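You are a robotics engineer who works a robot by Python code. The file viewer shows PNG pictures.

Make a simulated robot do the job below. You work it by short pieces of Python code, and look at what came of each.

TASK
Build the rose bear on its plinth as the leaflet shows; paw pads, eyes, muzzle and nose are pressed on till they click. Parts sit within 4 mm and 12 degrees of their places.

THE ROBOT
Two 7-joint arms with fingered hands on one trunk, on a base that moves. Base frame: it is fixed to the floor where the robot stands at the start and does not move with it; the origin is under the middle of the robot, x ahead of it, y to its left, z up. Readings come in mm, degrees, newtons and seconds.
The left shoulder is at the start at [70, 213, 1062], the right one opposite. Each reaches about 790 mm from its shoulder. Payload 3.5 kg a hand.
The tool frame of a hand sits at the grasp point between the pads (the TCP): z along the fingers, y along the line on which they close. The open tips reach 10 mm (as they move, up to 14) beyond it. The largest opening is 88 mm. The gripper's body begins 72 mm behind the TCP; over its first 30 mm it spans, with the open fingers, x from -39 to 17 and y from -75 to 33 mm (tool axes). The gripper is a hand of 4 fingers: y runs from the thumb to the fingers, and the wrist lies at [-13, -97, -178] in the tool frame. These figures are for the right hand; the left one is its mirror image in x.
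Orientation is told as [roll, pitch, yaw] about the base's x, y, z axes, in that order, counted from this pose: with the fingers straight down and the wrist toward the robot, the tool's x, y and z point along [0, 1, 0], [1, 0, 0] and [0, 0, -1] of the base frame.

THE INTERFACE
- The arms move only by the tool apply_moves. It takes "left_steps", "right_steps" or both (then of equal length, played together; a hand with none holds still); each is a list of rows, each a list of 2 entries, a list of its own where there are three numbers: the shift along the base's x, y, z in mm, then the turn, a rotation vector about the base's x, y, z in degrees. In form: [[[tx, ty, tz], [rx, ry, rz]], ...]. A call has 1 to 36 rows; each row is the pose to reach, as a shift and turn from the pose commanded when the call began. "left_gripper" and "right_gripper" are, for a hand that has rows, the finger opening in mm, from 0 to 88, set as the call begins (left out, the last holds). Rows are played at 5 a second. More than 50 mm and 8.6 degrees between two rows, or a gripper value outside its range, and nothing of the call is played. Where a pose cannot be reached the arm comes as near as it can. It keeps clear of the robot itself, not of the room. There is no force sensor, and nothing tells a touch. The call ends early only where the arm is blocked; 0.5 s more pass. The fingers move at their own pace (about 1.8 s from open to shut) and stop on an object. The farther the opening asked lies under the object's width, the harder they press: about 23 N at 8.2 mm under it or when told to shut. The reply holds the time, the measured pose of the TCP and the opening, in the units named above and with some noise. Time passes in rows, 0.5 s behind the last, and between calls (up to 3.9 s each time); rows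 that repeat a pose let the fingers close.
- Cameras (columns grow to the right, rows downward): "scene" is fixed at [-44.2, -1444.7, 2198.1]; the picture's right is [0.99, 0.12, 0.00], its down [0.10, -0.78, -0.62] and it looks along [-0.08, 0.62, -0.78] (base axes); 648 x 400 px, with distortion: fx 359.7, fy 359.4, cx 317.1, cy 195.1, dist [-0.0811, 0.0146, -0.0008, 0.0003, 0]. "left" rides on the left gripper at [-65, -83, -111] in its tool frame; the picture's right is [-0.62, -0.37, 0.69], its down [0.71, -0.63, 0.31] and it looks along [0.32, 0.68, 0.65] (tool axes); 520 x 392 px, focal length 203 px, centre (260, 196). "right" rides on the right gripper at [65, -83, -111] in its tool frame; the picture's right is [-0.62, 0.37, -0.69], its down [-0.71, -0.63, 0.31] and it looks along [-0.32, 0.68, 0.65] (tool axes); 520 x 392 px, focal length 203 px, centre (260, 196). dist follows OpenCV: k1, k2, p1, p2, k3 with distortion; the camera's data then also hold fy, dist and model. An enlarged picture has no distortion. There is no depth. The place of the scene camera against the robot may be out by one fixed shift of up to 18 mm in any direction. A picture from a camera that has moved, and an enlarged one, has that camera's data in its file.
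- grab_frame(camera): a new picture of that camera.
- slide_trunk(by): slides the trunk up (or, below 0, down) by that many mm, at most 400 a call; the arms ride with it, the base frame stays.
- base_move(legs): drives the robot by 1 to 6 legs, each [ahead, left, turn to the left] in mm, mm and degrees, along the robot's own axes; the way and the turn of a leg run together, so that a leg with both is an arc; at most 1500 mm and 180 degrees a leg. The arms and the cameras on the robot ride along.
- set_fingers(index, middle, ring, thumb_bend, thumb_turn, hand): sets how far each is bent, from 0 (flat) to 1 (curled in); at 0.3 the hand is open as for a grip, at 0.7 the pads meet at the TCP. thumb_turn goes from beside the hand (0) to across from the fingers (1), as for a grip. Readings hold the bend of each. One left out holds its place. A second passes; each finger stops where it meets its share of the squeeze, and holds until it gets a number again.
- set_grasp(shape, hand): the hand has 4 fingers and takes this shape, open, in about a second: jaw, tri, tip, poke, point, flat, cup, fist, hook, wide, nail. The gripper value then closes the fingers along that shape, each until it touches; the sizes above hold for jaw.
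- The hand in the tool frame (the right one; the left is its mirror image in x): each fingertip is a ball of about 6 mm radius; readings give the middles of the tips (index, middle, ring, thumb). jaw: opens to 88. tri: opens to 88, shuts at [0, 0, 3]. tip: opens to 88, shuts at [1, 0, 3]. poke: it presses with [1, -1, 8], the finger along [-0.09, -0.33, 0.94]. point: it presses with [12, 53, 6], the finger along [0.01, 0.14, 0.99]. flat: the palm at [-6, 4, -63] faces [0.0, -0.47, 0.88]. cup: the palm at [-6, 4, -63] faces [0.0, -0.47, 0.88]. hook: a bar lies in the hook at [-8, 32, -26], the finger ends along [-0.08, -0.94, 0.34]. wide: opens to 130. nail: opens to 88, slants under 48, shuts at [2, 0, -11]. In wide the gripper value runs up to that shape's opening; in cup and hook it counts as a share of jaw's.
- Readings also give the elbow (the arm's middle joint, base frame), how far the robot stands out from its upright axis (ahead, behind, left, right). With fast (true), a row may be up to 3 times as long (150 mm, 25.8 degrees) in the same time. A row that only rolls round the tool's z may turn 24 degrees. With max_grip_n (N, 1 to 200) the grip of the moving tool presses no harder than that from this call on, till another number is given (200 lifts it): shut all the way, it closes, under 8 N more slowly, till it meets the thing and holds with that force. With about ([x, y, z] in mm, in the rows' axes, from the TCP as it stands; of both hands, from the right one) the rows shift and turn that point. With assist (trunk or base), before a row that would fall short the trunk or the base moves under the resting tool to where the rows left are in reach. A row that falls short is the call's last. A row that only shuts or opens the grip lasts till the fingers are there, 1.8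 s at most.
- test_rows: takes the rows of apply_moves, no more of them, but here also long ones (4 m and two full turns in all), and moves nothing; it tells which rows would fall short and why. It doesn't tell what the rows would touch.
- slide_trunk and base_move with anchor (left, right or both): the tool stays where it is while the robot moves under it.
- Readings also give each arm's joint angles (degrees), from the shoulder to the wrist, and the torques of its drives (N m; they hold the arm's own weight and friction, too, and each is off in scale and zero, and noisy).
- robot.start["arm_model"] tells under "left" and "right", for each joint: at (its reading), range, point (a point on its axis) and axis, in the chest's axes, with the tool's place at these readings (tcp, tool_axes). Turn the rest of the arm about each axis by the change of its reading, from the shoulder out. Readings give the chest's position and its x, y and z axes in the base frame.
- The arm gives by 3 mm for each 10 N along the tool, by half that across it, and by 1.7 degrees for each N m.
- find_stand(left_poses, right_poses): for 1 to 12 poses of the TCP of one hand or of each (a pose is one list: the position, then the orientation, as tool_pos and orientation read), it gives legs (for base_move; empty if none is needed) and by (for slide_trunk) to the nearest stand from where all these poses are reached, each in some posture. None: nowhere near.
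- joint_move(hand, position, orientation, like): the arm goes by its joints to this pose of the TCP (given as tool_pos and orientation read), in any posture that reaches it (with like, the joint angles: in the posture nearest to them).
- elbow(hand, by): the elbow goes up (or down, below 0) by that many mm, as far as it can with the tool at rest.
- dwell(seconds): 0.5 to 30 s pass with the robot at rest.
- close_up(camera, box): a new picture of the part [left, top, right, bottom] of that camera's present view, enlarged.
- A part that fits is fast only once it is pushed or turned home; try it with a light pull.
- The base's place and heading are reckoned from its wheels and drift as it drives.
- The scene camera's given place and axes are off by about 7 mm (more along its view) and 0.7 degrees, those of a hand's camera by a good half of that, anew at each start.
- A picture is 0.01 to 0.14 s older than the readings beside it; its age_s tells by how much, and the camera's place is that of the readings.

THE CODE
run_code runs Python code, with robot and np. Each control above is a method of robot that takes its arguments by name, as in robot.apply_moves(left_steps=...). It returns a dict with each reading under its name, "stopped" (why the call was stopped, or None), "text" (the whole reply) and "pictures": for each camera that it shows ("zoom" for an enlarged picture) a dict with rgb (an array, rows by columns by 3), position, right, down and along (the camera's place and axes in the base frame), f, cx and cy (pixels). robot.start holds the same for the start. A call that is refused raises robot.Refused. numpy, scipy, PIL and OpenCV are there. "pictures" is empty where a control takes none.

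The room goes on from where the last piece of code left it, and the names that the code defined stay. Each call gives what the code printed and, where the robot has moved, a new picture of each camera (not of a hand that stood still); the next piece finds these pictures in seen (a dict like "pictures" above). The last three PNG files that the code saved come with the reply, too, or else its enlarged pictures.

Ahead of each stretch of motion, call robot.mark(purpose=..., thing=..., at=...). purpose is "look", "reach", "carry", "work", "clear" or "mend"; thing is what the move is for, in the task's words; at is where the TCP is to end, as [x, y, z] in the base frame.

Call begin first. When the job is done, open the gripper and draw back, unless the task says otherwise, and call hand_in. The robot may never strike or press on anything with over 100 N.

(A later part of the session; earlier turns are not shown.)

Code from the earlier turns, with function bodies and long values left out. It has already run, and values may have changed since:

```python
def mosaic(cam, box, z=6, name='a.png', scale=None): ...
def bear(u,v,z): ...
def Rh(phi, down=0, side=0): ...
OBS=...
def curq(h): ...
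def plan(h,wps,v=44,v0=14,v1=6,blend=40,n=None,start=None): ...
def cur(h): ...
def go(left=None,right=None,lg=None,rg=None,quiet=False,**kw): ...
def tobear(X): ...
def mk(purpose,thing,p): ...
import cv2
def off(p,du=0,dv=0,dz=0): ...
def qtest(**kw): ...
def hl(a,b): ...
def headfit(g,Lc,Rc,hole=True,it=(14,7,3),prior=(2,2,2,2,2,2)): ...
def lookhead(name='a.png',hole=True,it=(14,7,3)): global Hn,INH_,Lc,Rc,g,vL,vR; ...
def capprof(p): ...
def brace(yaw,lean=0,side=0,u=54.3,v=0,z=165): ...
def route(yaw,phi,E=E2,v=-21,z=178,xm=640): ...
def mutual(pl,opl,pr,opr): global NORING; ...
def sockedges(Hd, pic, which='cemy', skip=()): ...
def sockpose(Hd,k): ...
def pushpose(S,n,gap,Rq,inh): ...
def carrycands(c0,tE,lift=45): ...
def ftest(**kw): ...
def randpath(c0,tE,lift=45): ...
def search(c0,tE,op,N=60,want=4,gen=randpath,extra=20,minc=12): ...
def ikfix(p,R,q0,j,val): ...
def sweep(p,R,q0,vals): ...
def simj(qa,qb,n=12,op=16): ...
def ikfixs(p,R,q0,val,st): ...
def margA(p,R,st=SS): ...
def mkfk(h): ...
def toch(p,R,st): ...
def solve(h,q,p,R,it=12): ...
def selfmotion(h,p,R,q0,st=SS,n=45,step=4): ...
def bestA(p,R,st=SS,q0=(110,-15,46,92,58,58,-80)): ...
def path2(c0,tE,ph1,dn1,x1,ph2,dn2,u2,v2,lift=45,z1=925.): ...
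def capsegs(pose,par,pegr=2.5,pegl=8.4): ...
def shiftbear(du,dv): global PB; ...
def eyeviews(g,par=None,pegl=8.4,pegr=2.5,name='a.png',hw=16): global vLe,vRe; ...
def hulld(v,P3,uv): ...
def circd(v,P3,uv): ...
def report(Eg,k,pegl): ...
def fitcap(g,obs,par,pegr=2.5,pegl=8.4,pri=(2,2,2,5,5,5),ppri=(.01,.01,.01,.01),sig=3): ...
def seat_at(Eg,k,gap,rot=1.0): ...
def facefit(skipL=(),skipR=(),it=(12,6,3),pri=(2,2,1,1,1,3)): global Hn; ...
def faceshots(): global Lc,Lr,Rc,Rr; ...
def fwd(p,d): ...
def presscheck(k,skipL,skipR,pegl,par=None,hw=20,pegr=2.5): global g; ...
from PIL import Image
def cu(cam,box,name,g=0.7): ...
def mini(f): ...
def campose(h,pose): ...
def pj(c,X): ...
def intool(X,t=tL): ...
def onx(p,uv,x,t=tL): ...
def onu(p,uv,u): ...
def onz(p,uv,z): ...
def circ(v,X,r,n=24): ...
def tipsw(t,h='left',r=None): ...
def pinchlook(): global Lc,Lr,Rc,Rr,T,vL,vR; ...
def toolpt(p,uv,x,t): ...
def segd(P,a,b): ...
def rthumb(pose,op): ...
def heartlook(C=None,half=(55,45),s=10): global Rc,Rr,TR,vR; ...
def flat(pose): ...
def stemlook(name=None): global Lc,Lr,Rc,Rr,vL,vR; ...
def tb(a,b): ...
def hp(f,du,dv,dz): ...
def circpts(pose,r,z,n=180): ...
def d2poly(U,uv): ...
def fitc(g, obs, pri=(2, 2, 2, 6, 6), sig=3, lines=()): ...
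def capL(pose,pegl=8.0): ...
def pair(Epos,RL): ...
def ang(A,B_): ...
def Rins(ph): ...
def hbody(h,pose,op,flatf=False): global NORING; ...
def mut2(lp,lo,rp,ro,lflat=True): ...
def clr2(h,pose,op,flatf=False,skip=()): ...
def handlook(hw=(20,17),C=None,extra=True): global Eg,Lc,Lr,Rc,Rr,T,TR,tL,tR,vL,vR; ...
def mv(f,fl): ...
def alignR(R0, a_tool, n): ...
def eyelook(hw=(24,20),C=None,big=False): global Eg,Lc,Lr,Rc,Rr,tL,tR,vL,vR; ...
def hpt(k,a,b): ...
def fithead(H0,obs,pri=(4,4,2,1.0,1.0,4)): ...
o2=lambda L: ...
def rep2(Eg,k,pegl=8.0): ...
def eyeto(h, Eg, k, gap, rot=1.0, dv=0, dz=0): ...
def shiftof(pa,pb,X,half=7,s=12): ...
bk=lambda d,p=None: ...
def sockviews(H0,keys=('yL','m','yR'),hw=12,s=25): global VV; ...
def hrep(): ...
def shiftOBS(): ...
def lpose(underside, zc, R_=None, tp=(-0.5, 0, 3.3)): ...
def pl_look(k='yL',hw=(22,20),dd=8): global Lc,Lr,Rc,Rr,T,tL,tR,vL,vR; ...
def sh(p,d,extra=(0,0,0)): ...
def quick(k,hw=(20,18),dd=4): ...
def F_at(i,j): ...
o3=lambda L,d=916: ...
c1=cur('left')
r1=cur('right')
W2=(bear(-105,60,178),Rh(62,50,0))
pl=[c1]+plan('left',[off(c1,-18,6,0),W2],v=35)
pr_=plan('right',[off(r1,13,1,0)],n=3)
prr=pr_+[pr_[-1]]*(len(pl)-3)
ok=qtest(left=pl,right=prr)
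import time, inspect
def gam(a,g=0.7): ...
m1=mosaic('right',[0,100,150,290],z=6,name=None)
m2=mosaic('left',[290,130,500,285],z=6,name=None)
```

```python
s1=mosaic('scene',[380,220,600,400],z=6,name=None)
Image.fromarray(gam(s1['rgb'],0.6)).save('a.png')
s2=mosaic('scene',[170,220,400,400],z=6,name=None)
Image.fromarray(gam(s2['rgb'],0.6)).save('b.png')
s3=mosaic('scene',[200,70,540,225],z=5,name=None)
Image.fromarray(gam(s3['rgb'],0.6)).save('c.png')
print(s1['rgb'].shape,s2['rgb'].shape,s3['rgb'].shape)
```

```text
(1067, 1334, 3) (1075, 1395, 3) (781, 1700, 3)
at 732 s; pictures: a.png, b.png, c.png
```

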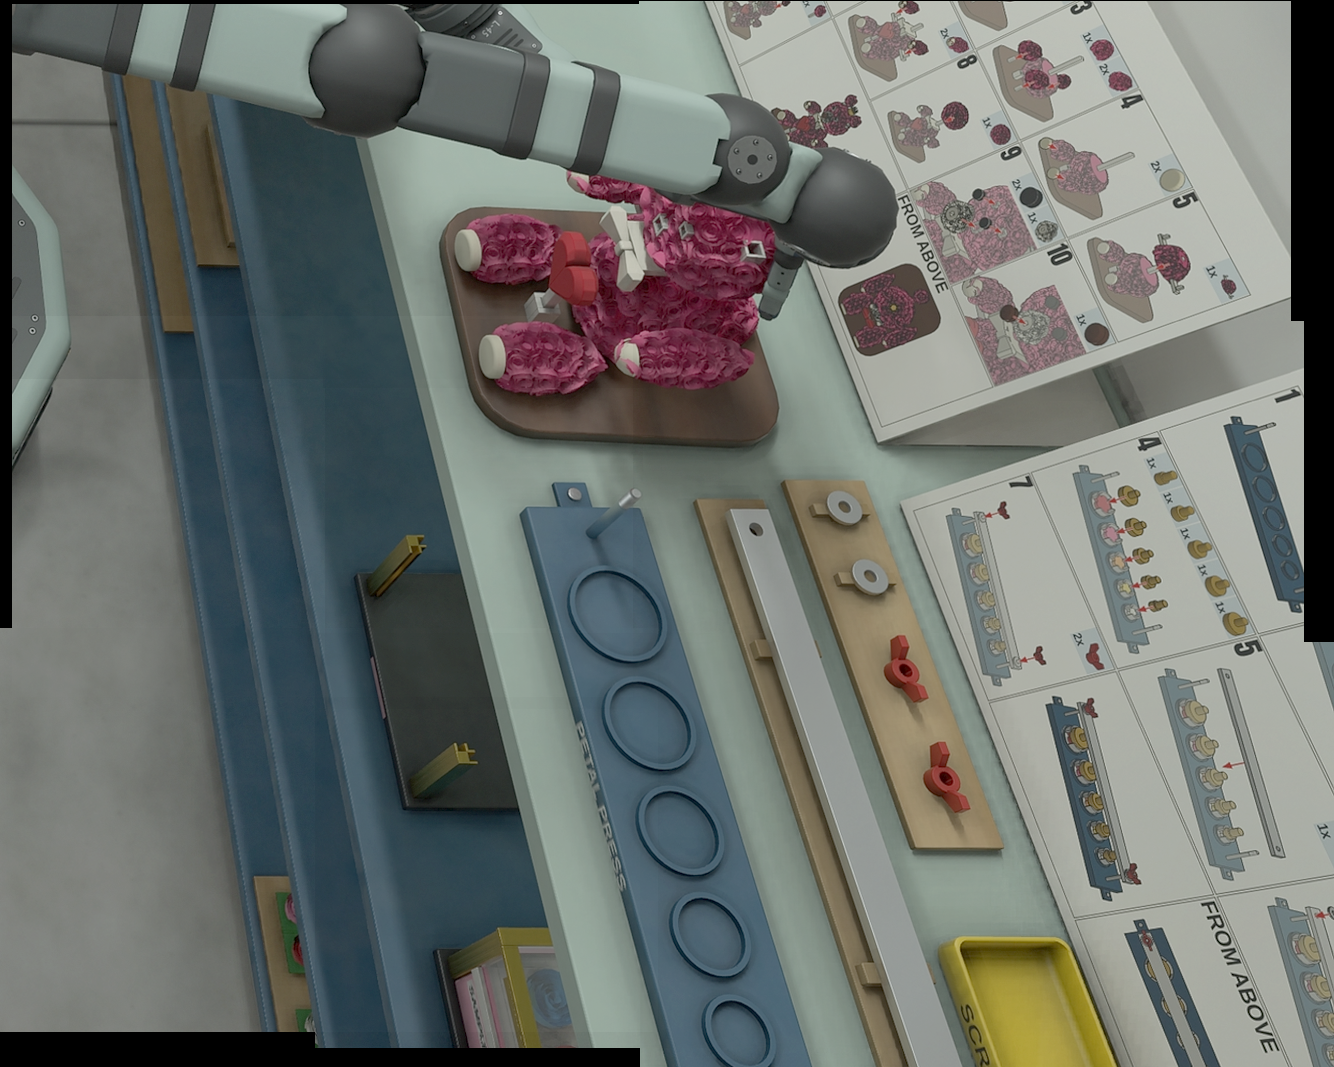

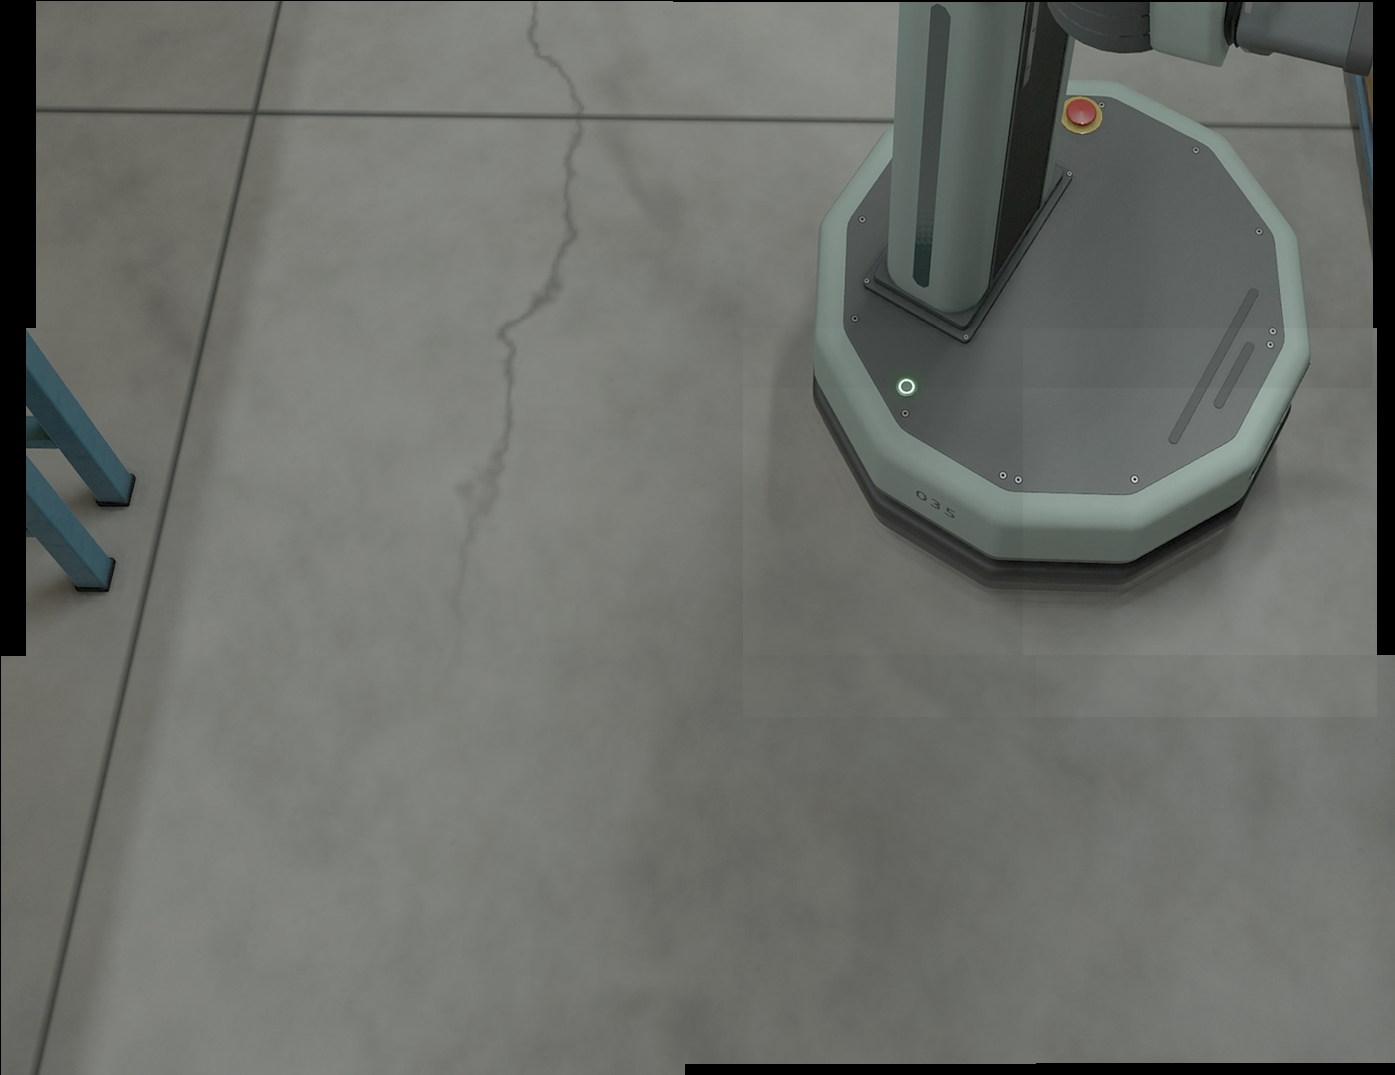

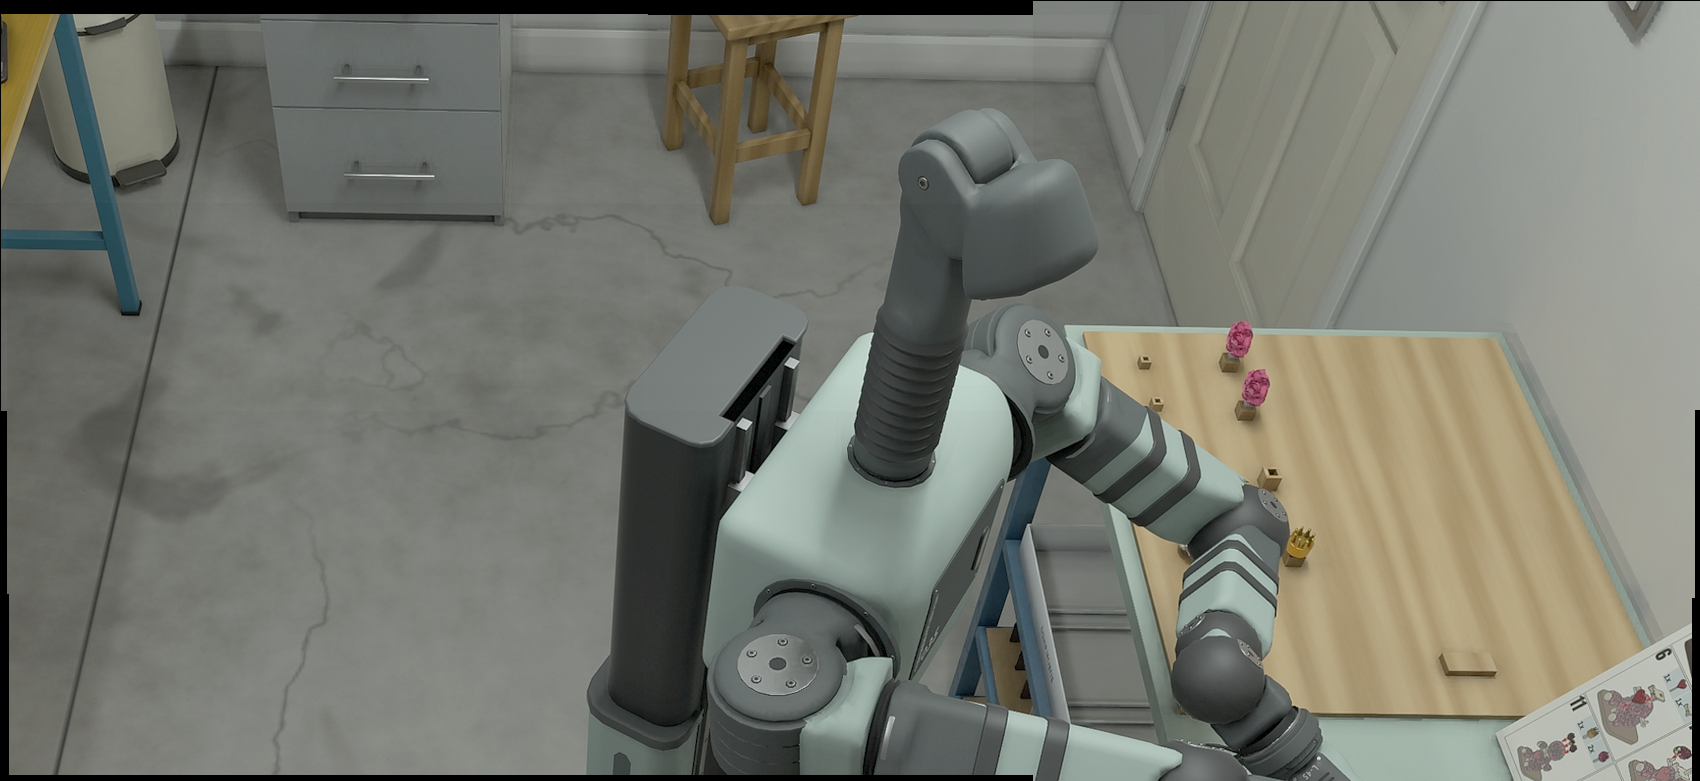

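```python
c=s1['rgb'][190:420,430:700]
big=cv2.resize(gam(c,0.5),None,fx=4.5,fy=4.5,interpolation=cv2.INTER_CUBIC)
Image.fromarray(big).save('a.png')
c=m2['rgb'][240:560,520:840]
Image.fromarray(cv2.resize(gam(c,0.4),None,fx=3.5,fy=3.5,interpolation=cv2.INTER_CUBIC)).save('b.png')
c=m1['rgb'][250:800,150:520]
Image.fromarray(cv2.resize(gam(c,0.4),None,fx=2.2,fy=2.2,interpolation=cv2.INTER_CUBIC)).save('c.png')
```

```text
at 732 s; pictures: a.png, b.png, c.png
```

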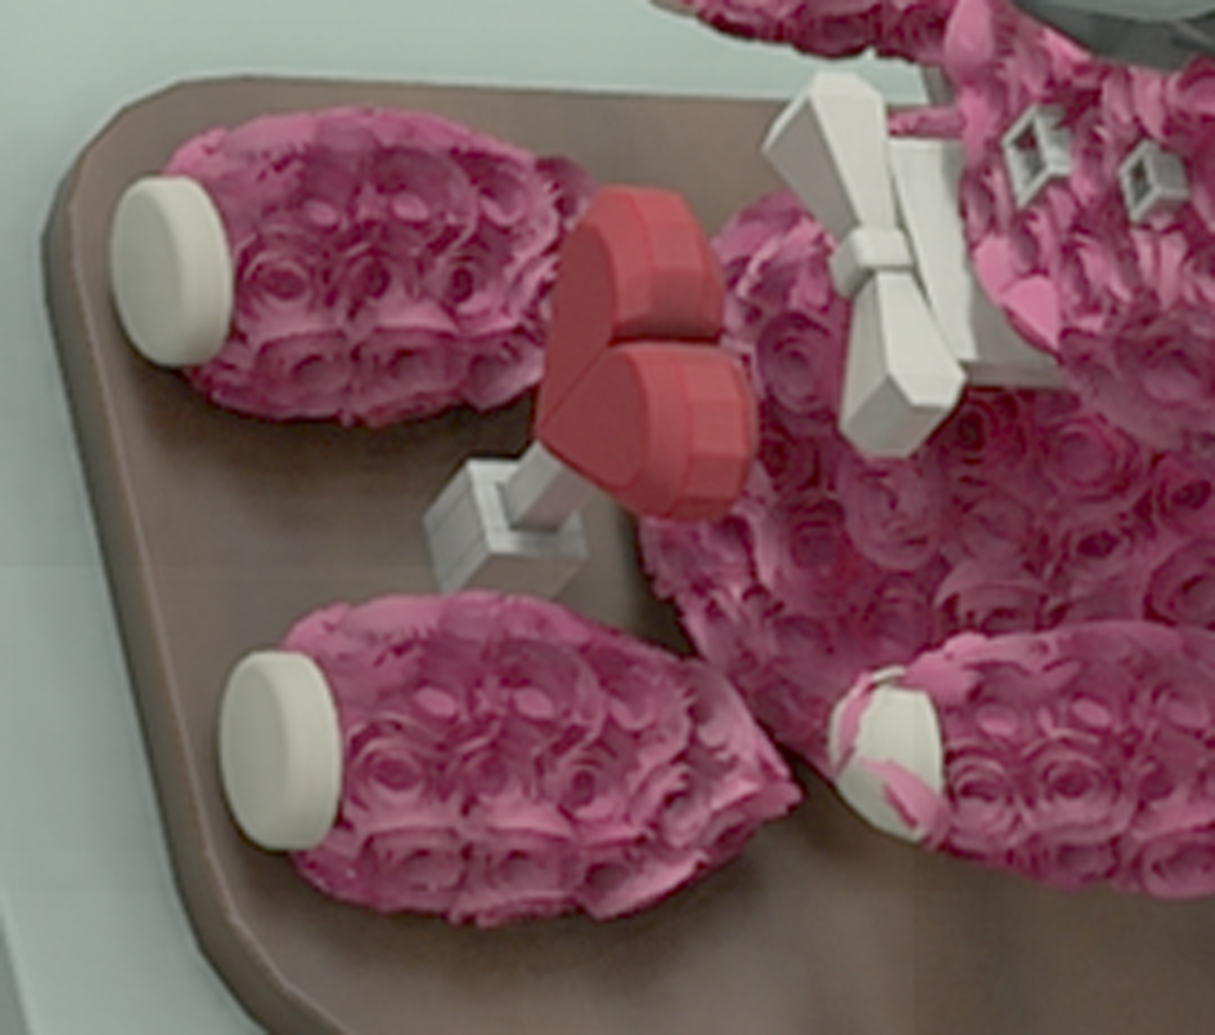

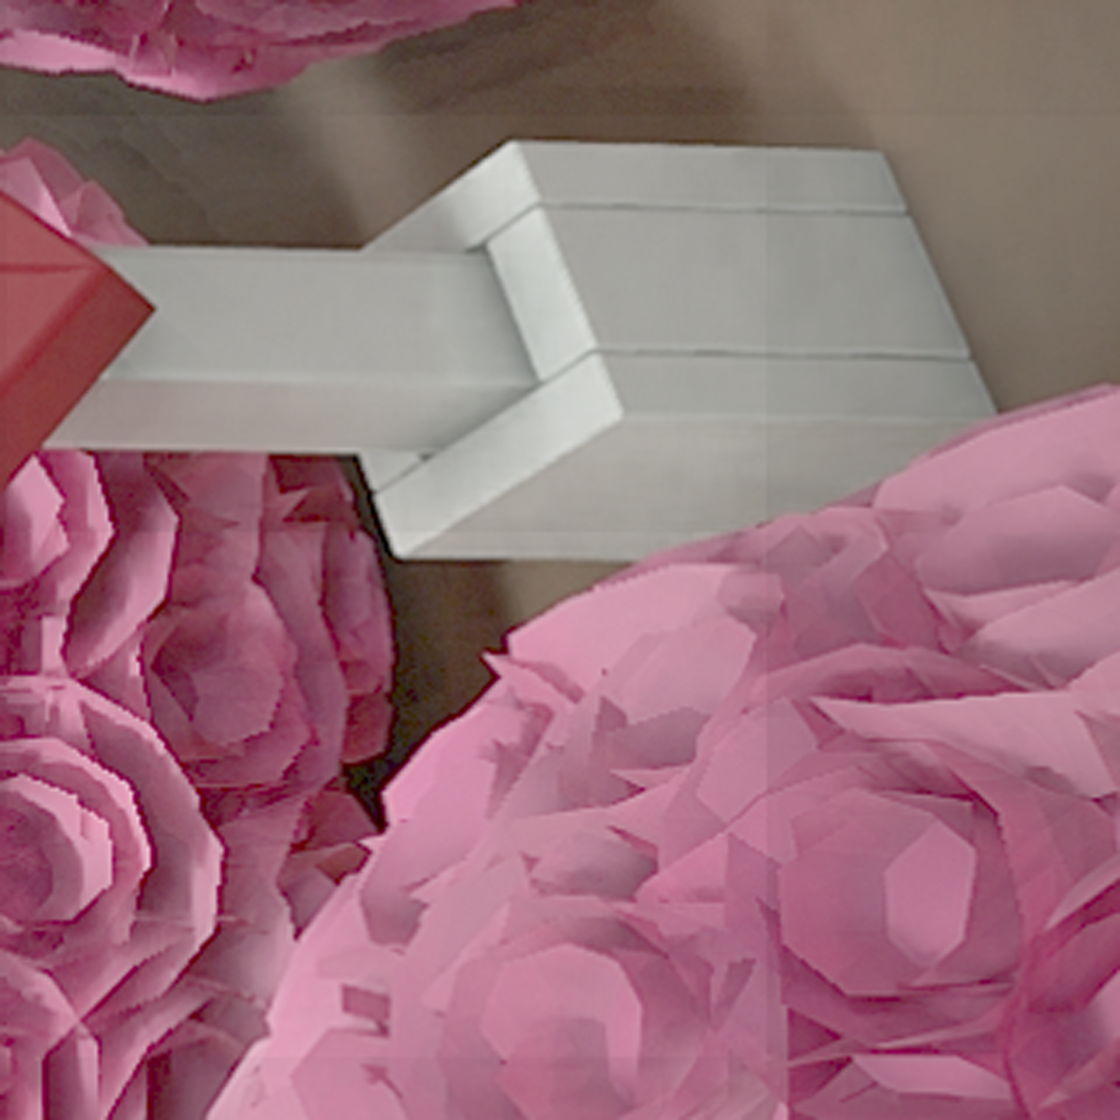

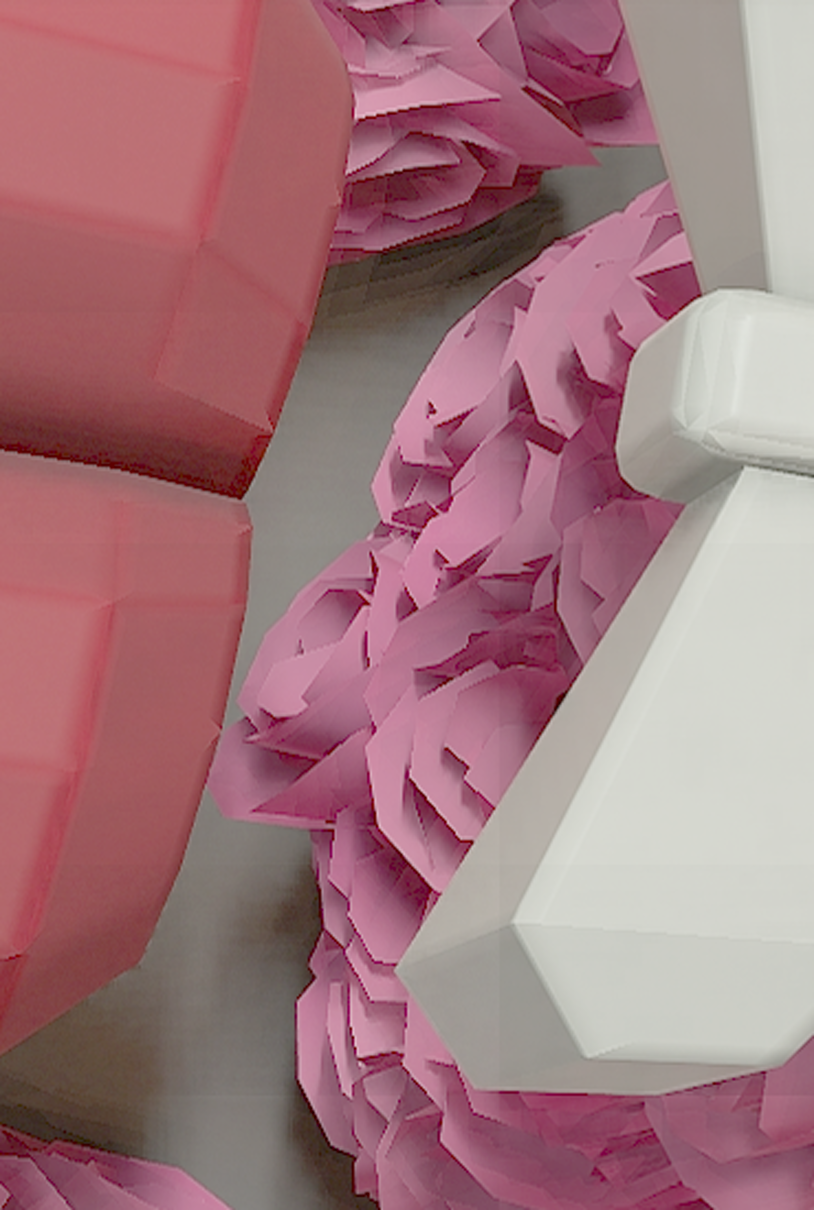

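```python
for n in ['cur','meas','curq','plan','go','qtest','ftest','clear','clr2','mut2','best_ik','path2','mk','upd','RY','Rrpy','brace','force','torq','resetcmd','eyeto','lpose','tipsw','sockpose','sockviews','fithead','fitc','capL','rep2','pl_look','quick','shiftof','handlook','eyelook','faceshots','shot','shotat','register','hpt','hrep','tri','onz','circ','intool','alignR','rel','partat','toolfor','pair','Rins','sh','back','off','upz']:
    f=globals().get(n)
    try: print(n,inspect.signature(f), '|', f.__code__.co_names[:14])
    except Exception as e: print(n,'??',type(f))
print(list(OBS) if hasattr(OBS,'__iter__') else OBS)
```

```text
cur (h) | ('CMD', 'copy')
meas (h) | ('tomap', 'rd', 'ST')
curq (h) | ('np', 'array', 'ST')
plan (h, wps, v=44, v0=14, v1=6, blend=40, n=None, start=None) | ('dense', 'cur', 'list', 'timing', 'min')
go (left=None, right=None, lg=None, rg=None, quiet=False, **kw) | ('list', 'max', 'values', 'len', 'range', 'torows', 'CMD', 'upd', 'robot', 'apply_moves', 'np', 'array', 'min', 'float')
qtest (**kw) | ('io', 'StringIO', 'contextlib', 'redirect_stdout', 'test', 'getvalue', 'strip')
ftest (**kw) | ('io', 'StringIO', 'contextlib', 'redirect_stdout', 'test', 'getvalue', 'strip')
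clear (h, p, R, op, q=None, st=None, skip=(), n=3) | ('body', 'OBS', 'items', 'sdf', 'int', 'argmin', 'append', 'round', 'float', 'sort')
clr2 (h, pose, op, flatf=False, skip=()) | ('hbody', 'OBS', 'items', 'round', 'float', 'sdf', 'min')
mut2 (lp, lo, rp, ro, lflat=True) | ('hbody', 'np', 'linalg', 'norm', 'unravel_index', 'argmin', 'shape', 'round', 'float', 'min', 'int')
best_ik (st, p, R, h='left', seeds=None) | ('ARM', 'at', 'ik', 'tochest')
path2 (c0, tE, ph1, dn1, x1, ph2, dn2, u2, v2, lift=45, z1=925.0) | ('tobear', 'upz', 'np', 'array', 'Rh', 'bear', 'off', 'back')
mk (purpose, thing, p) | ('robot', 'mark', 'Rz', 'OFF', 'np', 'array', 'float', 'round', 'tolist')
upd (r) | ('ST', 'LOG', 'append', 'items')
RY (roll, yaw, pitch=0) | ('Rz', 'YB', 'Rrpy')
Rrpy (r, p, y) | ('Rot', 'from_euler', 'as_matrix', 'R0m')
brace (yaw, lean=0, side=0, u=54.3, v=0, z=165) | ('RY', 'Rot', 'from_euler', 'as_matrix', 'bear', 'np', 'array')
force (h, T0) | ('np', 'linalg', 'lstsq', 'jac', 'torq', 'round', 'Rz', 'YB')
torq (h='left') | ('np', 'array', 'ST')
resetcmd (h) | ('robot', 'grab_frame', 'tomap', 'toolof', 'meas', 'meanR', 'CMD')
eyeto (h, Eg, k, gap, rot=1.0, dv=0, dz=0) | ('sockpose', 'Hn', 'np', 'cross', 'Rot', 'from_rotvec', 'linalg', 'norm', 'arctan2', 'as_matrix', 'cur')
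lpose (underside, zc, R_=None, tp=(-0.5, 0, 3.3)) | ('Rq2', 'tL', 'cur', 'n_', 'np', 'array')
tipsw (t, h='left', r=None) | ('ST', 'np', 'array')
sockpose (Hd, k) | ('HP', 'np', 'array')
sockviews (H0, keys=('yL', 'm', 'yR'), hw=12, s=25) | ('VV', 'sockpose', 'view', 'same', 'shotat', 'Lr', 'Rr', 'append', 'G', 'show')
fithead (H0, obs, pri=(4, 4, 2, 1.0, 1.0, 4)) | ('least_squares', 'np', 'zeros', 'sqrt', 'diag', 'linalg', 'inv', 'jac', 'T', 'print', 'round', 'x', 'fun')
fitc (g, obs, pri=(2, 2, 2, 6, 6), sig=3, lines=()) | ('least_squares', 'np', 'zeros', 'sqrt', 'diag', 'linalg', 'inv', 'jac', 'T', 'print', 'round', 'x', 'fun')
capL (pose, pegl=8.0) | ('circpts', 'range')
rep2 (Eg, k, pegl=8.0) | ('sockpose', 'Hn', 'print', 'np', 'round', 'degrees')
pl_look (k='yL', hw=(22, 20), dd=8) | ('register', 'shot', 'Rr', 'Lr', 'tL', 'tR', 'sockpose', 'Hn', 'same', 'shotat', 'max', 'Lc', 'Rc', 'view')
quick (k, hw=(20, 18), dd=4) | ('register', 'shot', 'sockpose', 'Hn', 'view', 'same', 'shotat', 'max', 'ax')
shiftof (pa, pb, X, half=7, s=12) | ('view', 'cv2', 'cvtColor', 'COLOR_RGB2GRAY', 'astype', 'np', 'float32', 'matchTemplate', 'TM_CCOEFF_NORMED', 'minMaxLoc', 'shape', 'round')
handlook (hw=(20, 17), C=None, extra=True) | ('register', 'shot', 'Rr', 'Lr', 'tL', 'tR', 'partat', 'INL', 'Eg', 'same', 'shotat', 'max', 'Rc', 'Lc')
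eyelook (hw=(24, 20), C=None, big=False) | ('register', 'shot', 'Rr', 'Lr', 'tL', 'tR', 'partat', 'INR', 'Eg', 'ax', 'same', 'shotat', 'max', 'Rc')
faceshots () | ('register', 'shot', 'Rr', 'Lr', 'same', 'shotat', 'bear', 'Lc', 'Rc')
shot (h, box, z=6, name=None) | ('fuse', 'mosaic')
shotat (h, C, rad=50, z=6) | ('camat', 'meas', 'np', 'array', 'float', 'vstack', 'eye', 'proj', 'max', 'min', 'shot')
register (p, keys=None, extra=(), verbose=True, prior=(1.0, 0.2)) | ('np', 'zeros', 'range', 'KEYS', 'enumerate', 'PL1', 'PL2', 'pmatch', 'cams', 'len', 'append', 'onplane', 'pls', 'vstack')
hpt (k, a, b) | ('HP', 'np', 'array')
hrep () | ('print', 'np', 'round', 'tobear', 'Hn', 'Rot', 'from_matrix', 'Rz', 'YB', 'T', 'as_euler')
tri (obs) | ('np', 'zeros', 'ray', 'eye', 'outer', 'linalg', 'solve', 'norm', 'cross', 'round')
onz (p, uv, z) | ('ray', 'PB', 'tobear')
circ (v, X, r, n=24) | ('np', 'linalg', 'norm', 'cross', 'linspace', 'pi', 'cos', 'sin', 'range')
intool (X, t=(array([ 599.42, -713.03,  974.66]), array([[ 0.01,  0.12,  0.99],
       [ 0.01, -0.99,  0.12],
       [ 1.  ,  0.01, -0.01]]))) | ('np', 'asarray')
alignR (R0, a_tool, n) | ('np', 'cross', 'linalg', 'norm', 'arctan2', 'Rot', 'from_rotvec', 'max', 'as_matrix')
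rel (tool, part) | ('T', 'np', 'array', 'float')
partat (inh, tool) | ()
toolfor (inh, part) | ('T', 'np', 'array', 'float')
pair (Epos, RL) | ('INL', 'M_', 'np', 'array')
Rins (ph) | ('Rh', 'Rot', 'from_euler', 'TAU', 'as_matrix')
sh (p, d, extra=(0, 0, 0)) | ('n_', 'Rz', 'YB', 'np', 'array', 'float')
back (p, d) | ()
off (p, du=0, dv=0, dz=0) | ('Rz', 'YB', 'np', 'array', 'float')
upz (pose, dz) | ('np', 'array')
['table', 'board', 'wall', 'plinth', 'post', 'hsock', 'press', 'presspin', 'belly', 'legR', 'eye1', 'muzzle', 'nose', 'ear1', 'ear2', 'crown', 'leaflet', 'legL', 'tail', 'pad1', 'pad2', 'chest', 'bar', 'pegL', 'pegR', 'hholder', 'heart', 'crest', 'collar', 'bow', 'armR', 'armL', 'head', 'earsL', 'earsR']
at 732 s; pictures: none, as the robot has not moved
```

```python
print(curq('left'),tobear(cur('left')[0]))
for ph_,dn_,sd_ in [(90,10,20),(75,15,20),(80,20,25),(70,20,15),(90,20,30)]:
    R=Rh(ph_,dn_,sd_); camp=bear(-270,12,32)
    p=camp-R@np.array([-65,-83,-111.])
    c=campose('left',(p,R))
    print((ph_,dn_,sd_),np.round(tobear(p)),'pocket',pj(c,bear(-45,25,5)),'front',pj(c,bear(-135,60,0)),pj(c,bear(-135,-60,0)),'head',pj(c,bear(-36,0,170)), clr2('left',(p,R),30))
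    rows=plan('left',[off(cur('left'),-25,0,0),(p,R)])
    print('   ',len(rows),qtest(left=rows))
```

```text
[  54.4   23.3  111.4  123.4  -11.4   92.8 -162.6] [-105.   60.  178.]
(90, 10, 20) [-128.  -25.   77.] pocket [388. 233. 189.] front [487. 283.  94.] [317. 127. 142.] head [251. 301. 240.] (14.0, 'pad2')
    10 (True, 'test: every row is in reach')
(75, 15, 20) [-127.   -3.   85.] pocket [382. 229. 192.] front [458. 294.  99.] [343. 105. 133.] head [236. 259. 256.] (19.1, 'pad1')
    9 (True, 'test: every row is in reach')
(80, 20, 25) [-121.    4.   68.] pocket [349. 225. 205.] front [414. 280. 111.] [311. 108. 139.] head [210. 263. 250.] (11.1, 'pad1')
    9 (True, 'test: every row is in reach')
(70, 20, 15) [-125.   -7.   78.] pocket [374. 251. 192.] front [443. 326.  98.] [350. 124. 135.] head [225. 263. 254.] (17.1, 'pad1')
    8 (True, 'test: every row is in reach')
(90, 20, 30) [-119.    3.   55.] pocket [330. 223. 212.] front [396. 267. 117.] [279. 116. 144.] head [197. 283. 239.] (5.2, 'pad2')
    9 (True, 'test: every row is in reach')
at 736 s; pictures: scene
```

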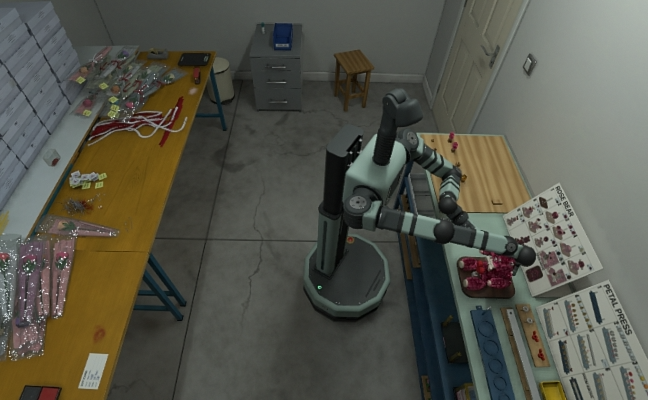

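```python
R=Rh(75,15,20); p=bear(-290,8,30)-R@np.array([-65,-83,-111.])
rows=plan('left',[off(cur('left'),-30,-5,-10),(p,R)])
print([clr2('left',r_,30) for r_ in rows], [mut2(r_,30,cur('right'),80,False)[0] for r_ in rows])
mk('mend','fallen eye (look for it)',p)
go(left=rows)
print(curq('left'))
p_=robot.grab_frame(camera='left')['pictures']['left']
Image.fromarray(cv2.resize(gam(p_['rgb']),None,fx=2.6,fy=2.6,interpolation=cv2.INTER_CUBIC)).save('a.png')
m2=mosaic('left',[300,110,500,330],z=6,name=None)
Image.fromarray(np.rot90(gam(m2['rgb'],0.5),-1).copy()).save('b.png')
```

```text
[(66.6, 'head'), (59.8, 'pad1'), (48.6, 'pad1'), (38.9, 'pad1'), (32.7, 'pad1'), (29.5, 'pad1'), (23.7, 'pad2'), (20.9, 'pad2'), (19.8, 'pad2')] [73.6, 81.5, 85.6, 94.4, 107.9, 125.0, 136.2, 142.2, 145.1]
t 739.7 left [ 504.65 -705.34  879.6 ] [74.3, -14.5, -60.9] err [0.44 0.36 0.45] [-0.11  0.15  0.02] open 28.8 q [73, -9, 64, 84, 5, 111, -127] chest 1139.7
[  73.4   -9.4   64.1   83.8    4.7  110.7 -126.9]
at 747 s; pictures: scene, left, a.png, b.png
```

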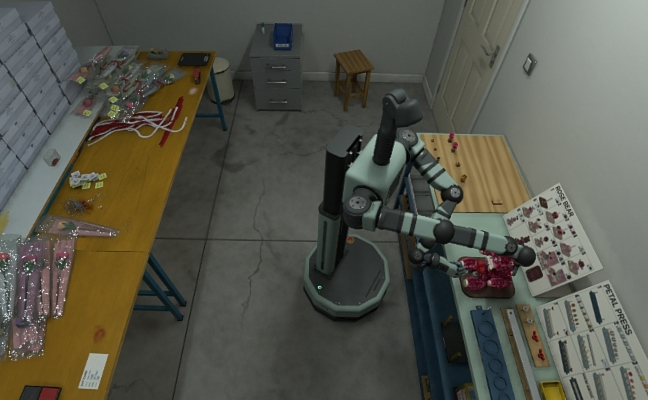

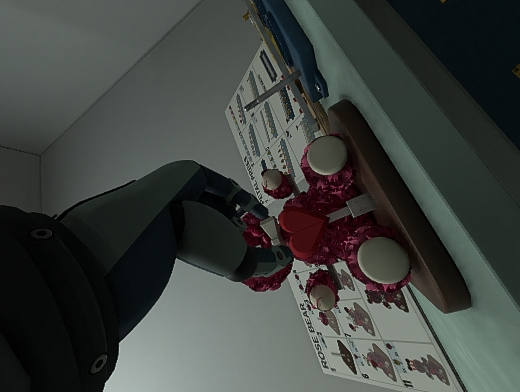

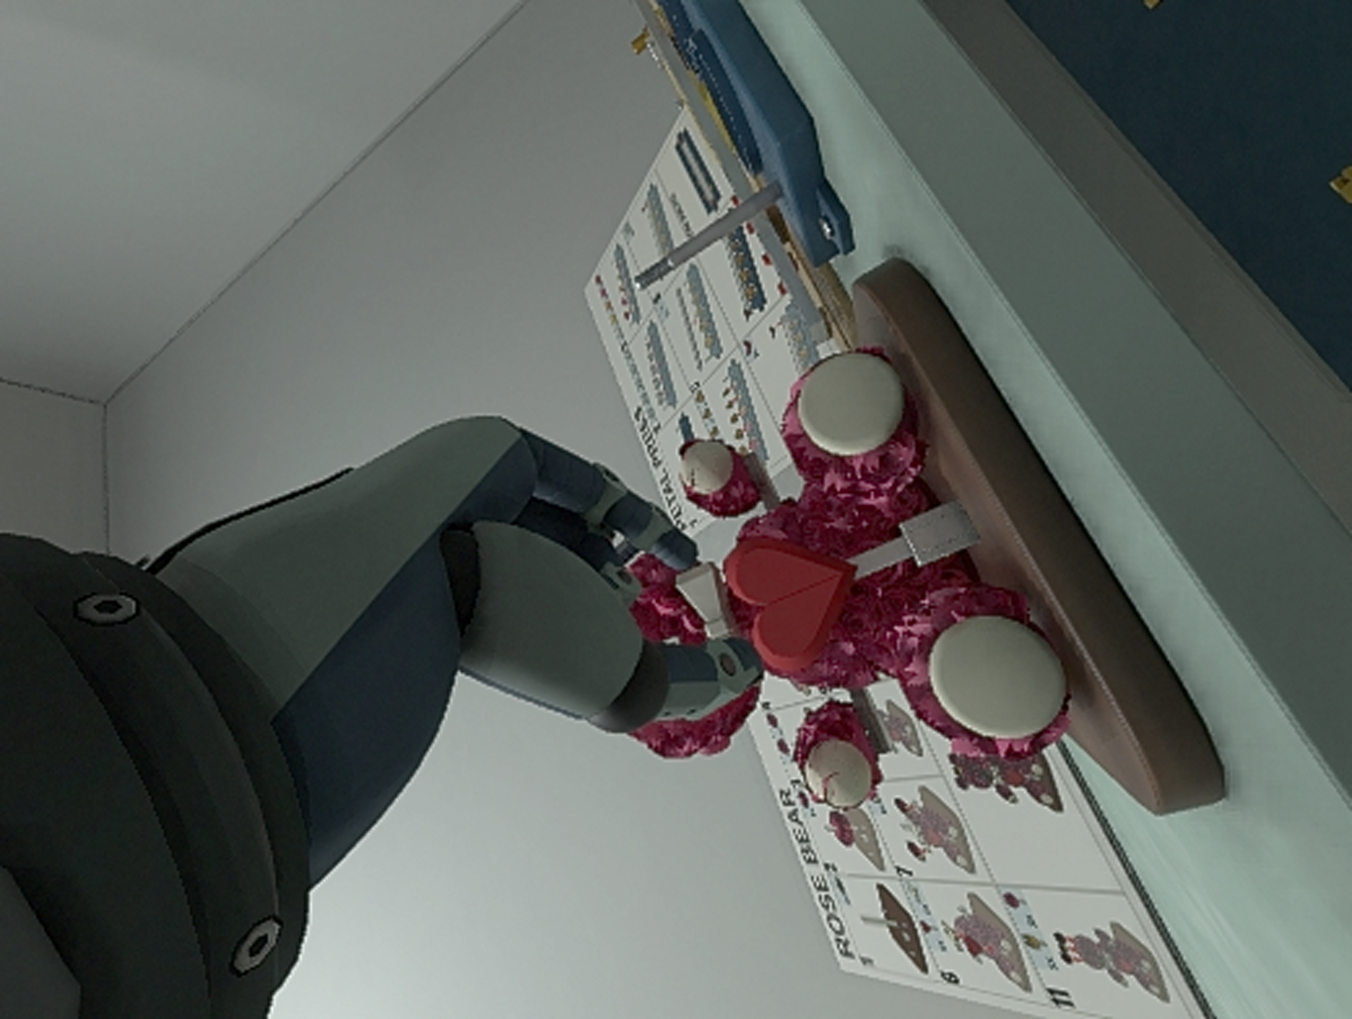

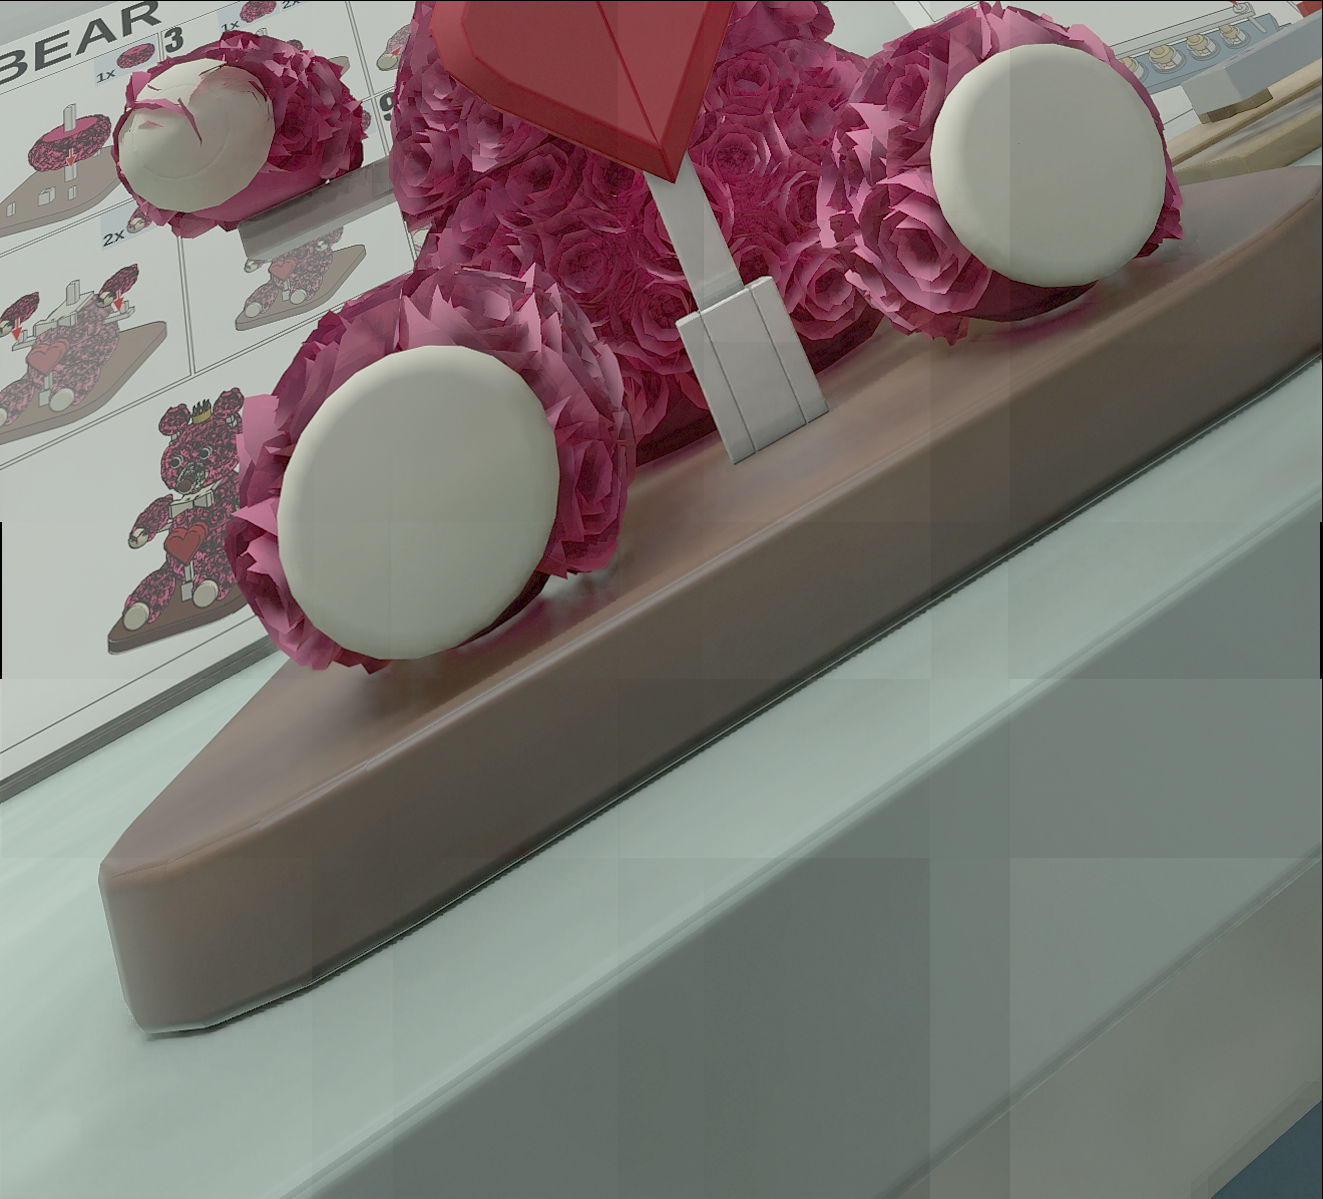

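```python
s1=mosaic('scene',[370,120,560,270],z=6,name=None)
Image.fromarray(cv2.resize(gam(s1['rgb'],0.6),None,fx=1.4,fy=1.4,interpolation=cv2.INTER_CUBIC)).save('a.png')
m3=mosaic('left',[240,180,400,392],z=6,name=None)
Image.fromarray(np.rot90(gam(m3['rgb'],0.55),-1).copy()).save('b.png')
m4=mosaic('left',[170,150,260,240],z=6,name=None)
Image.fromarray(cv2.resize(gam(m4['rgb'],0.4),None,fx=1.8,fy=1.8)).save('c.png')
```

```text
at 761 s; pictures: a.png, b.png, c.png
```

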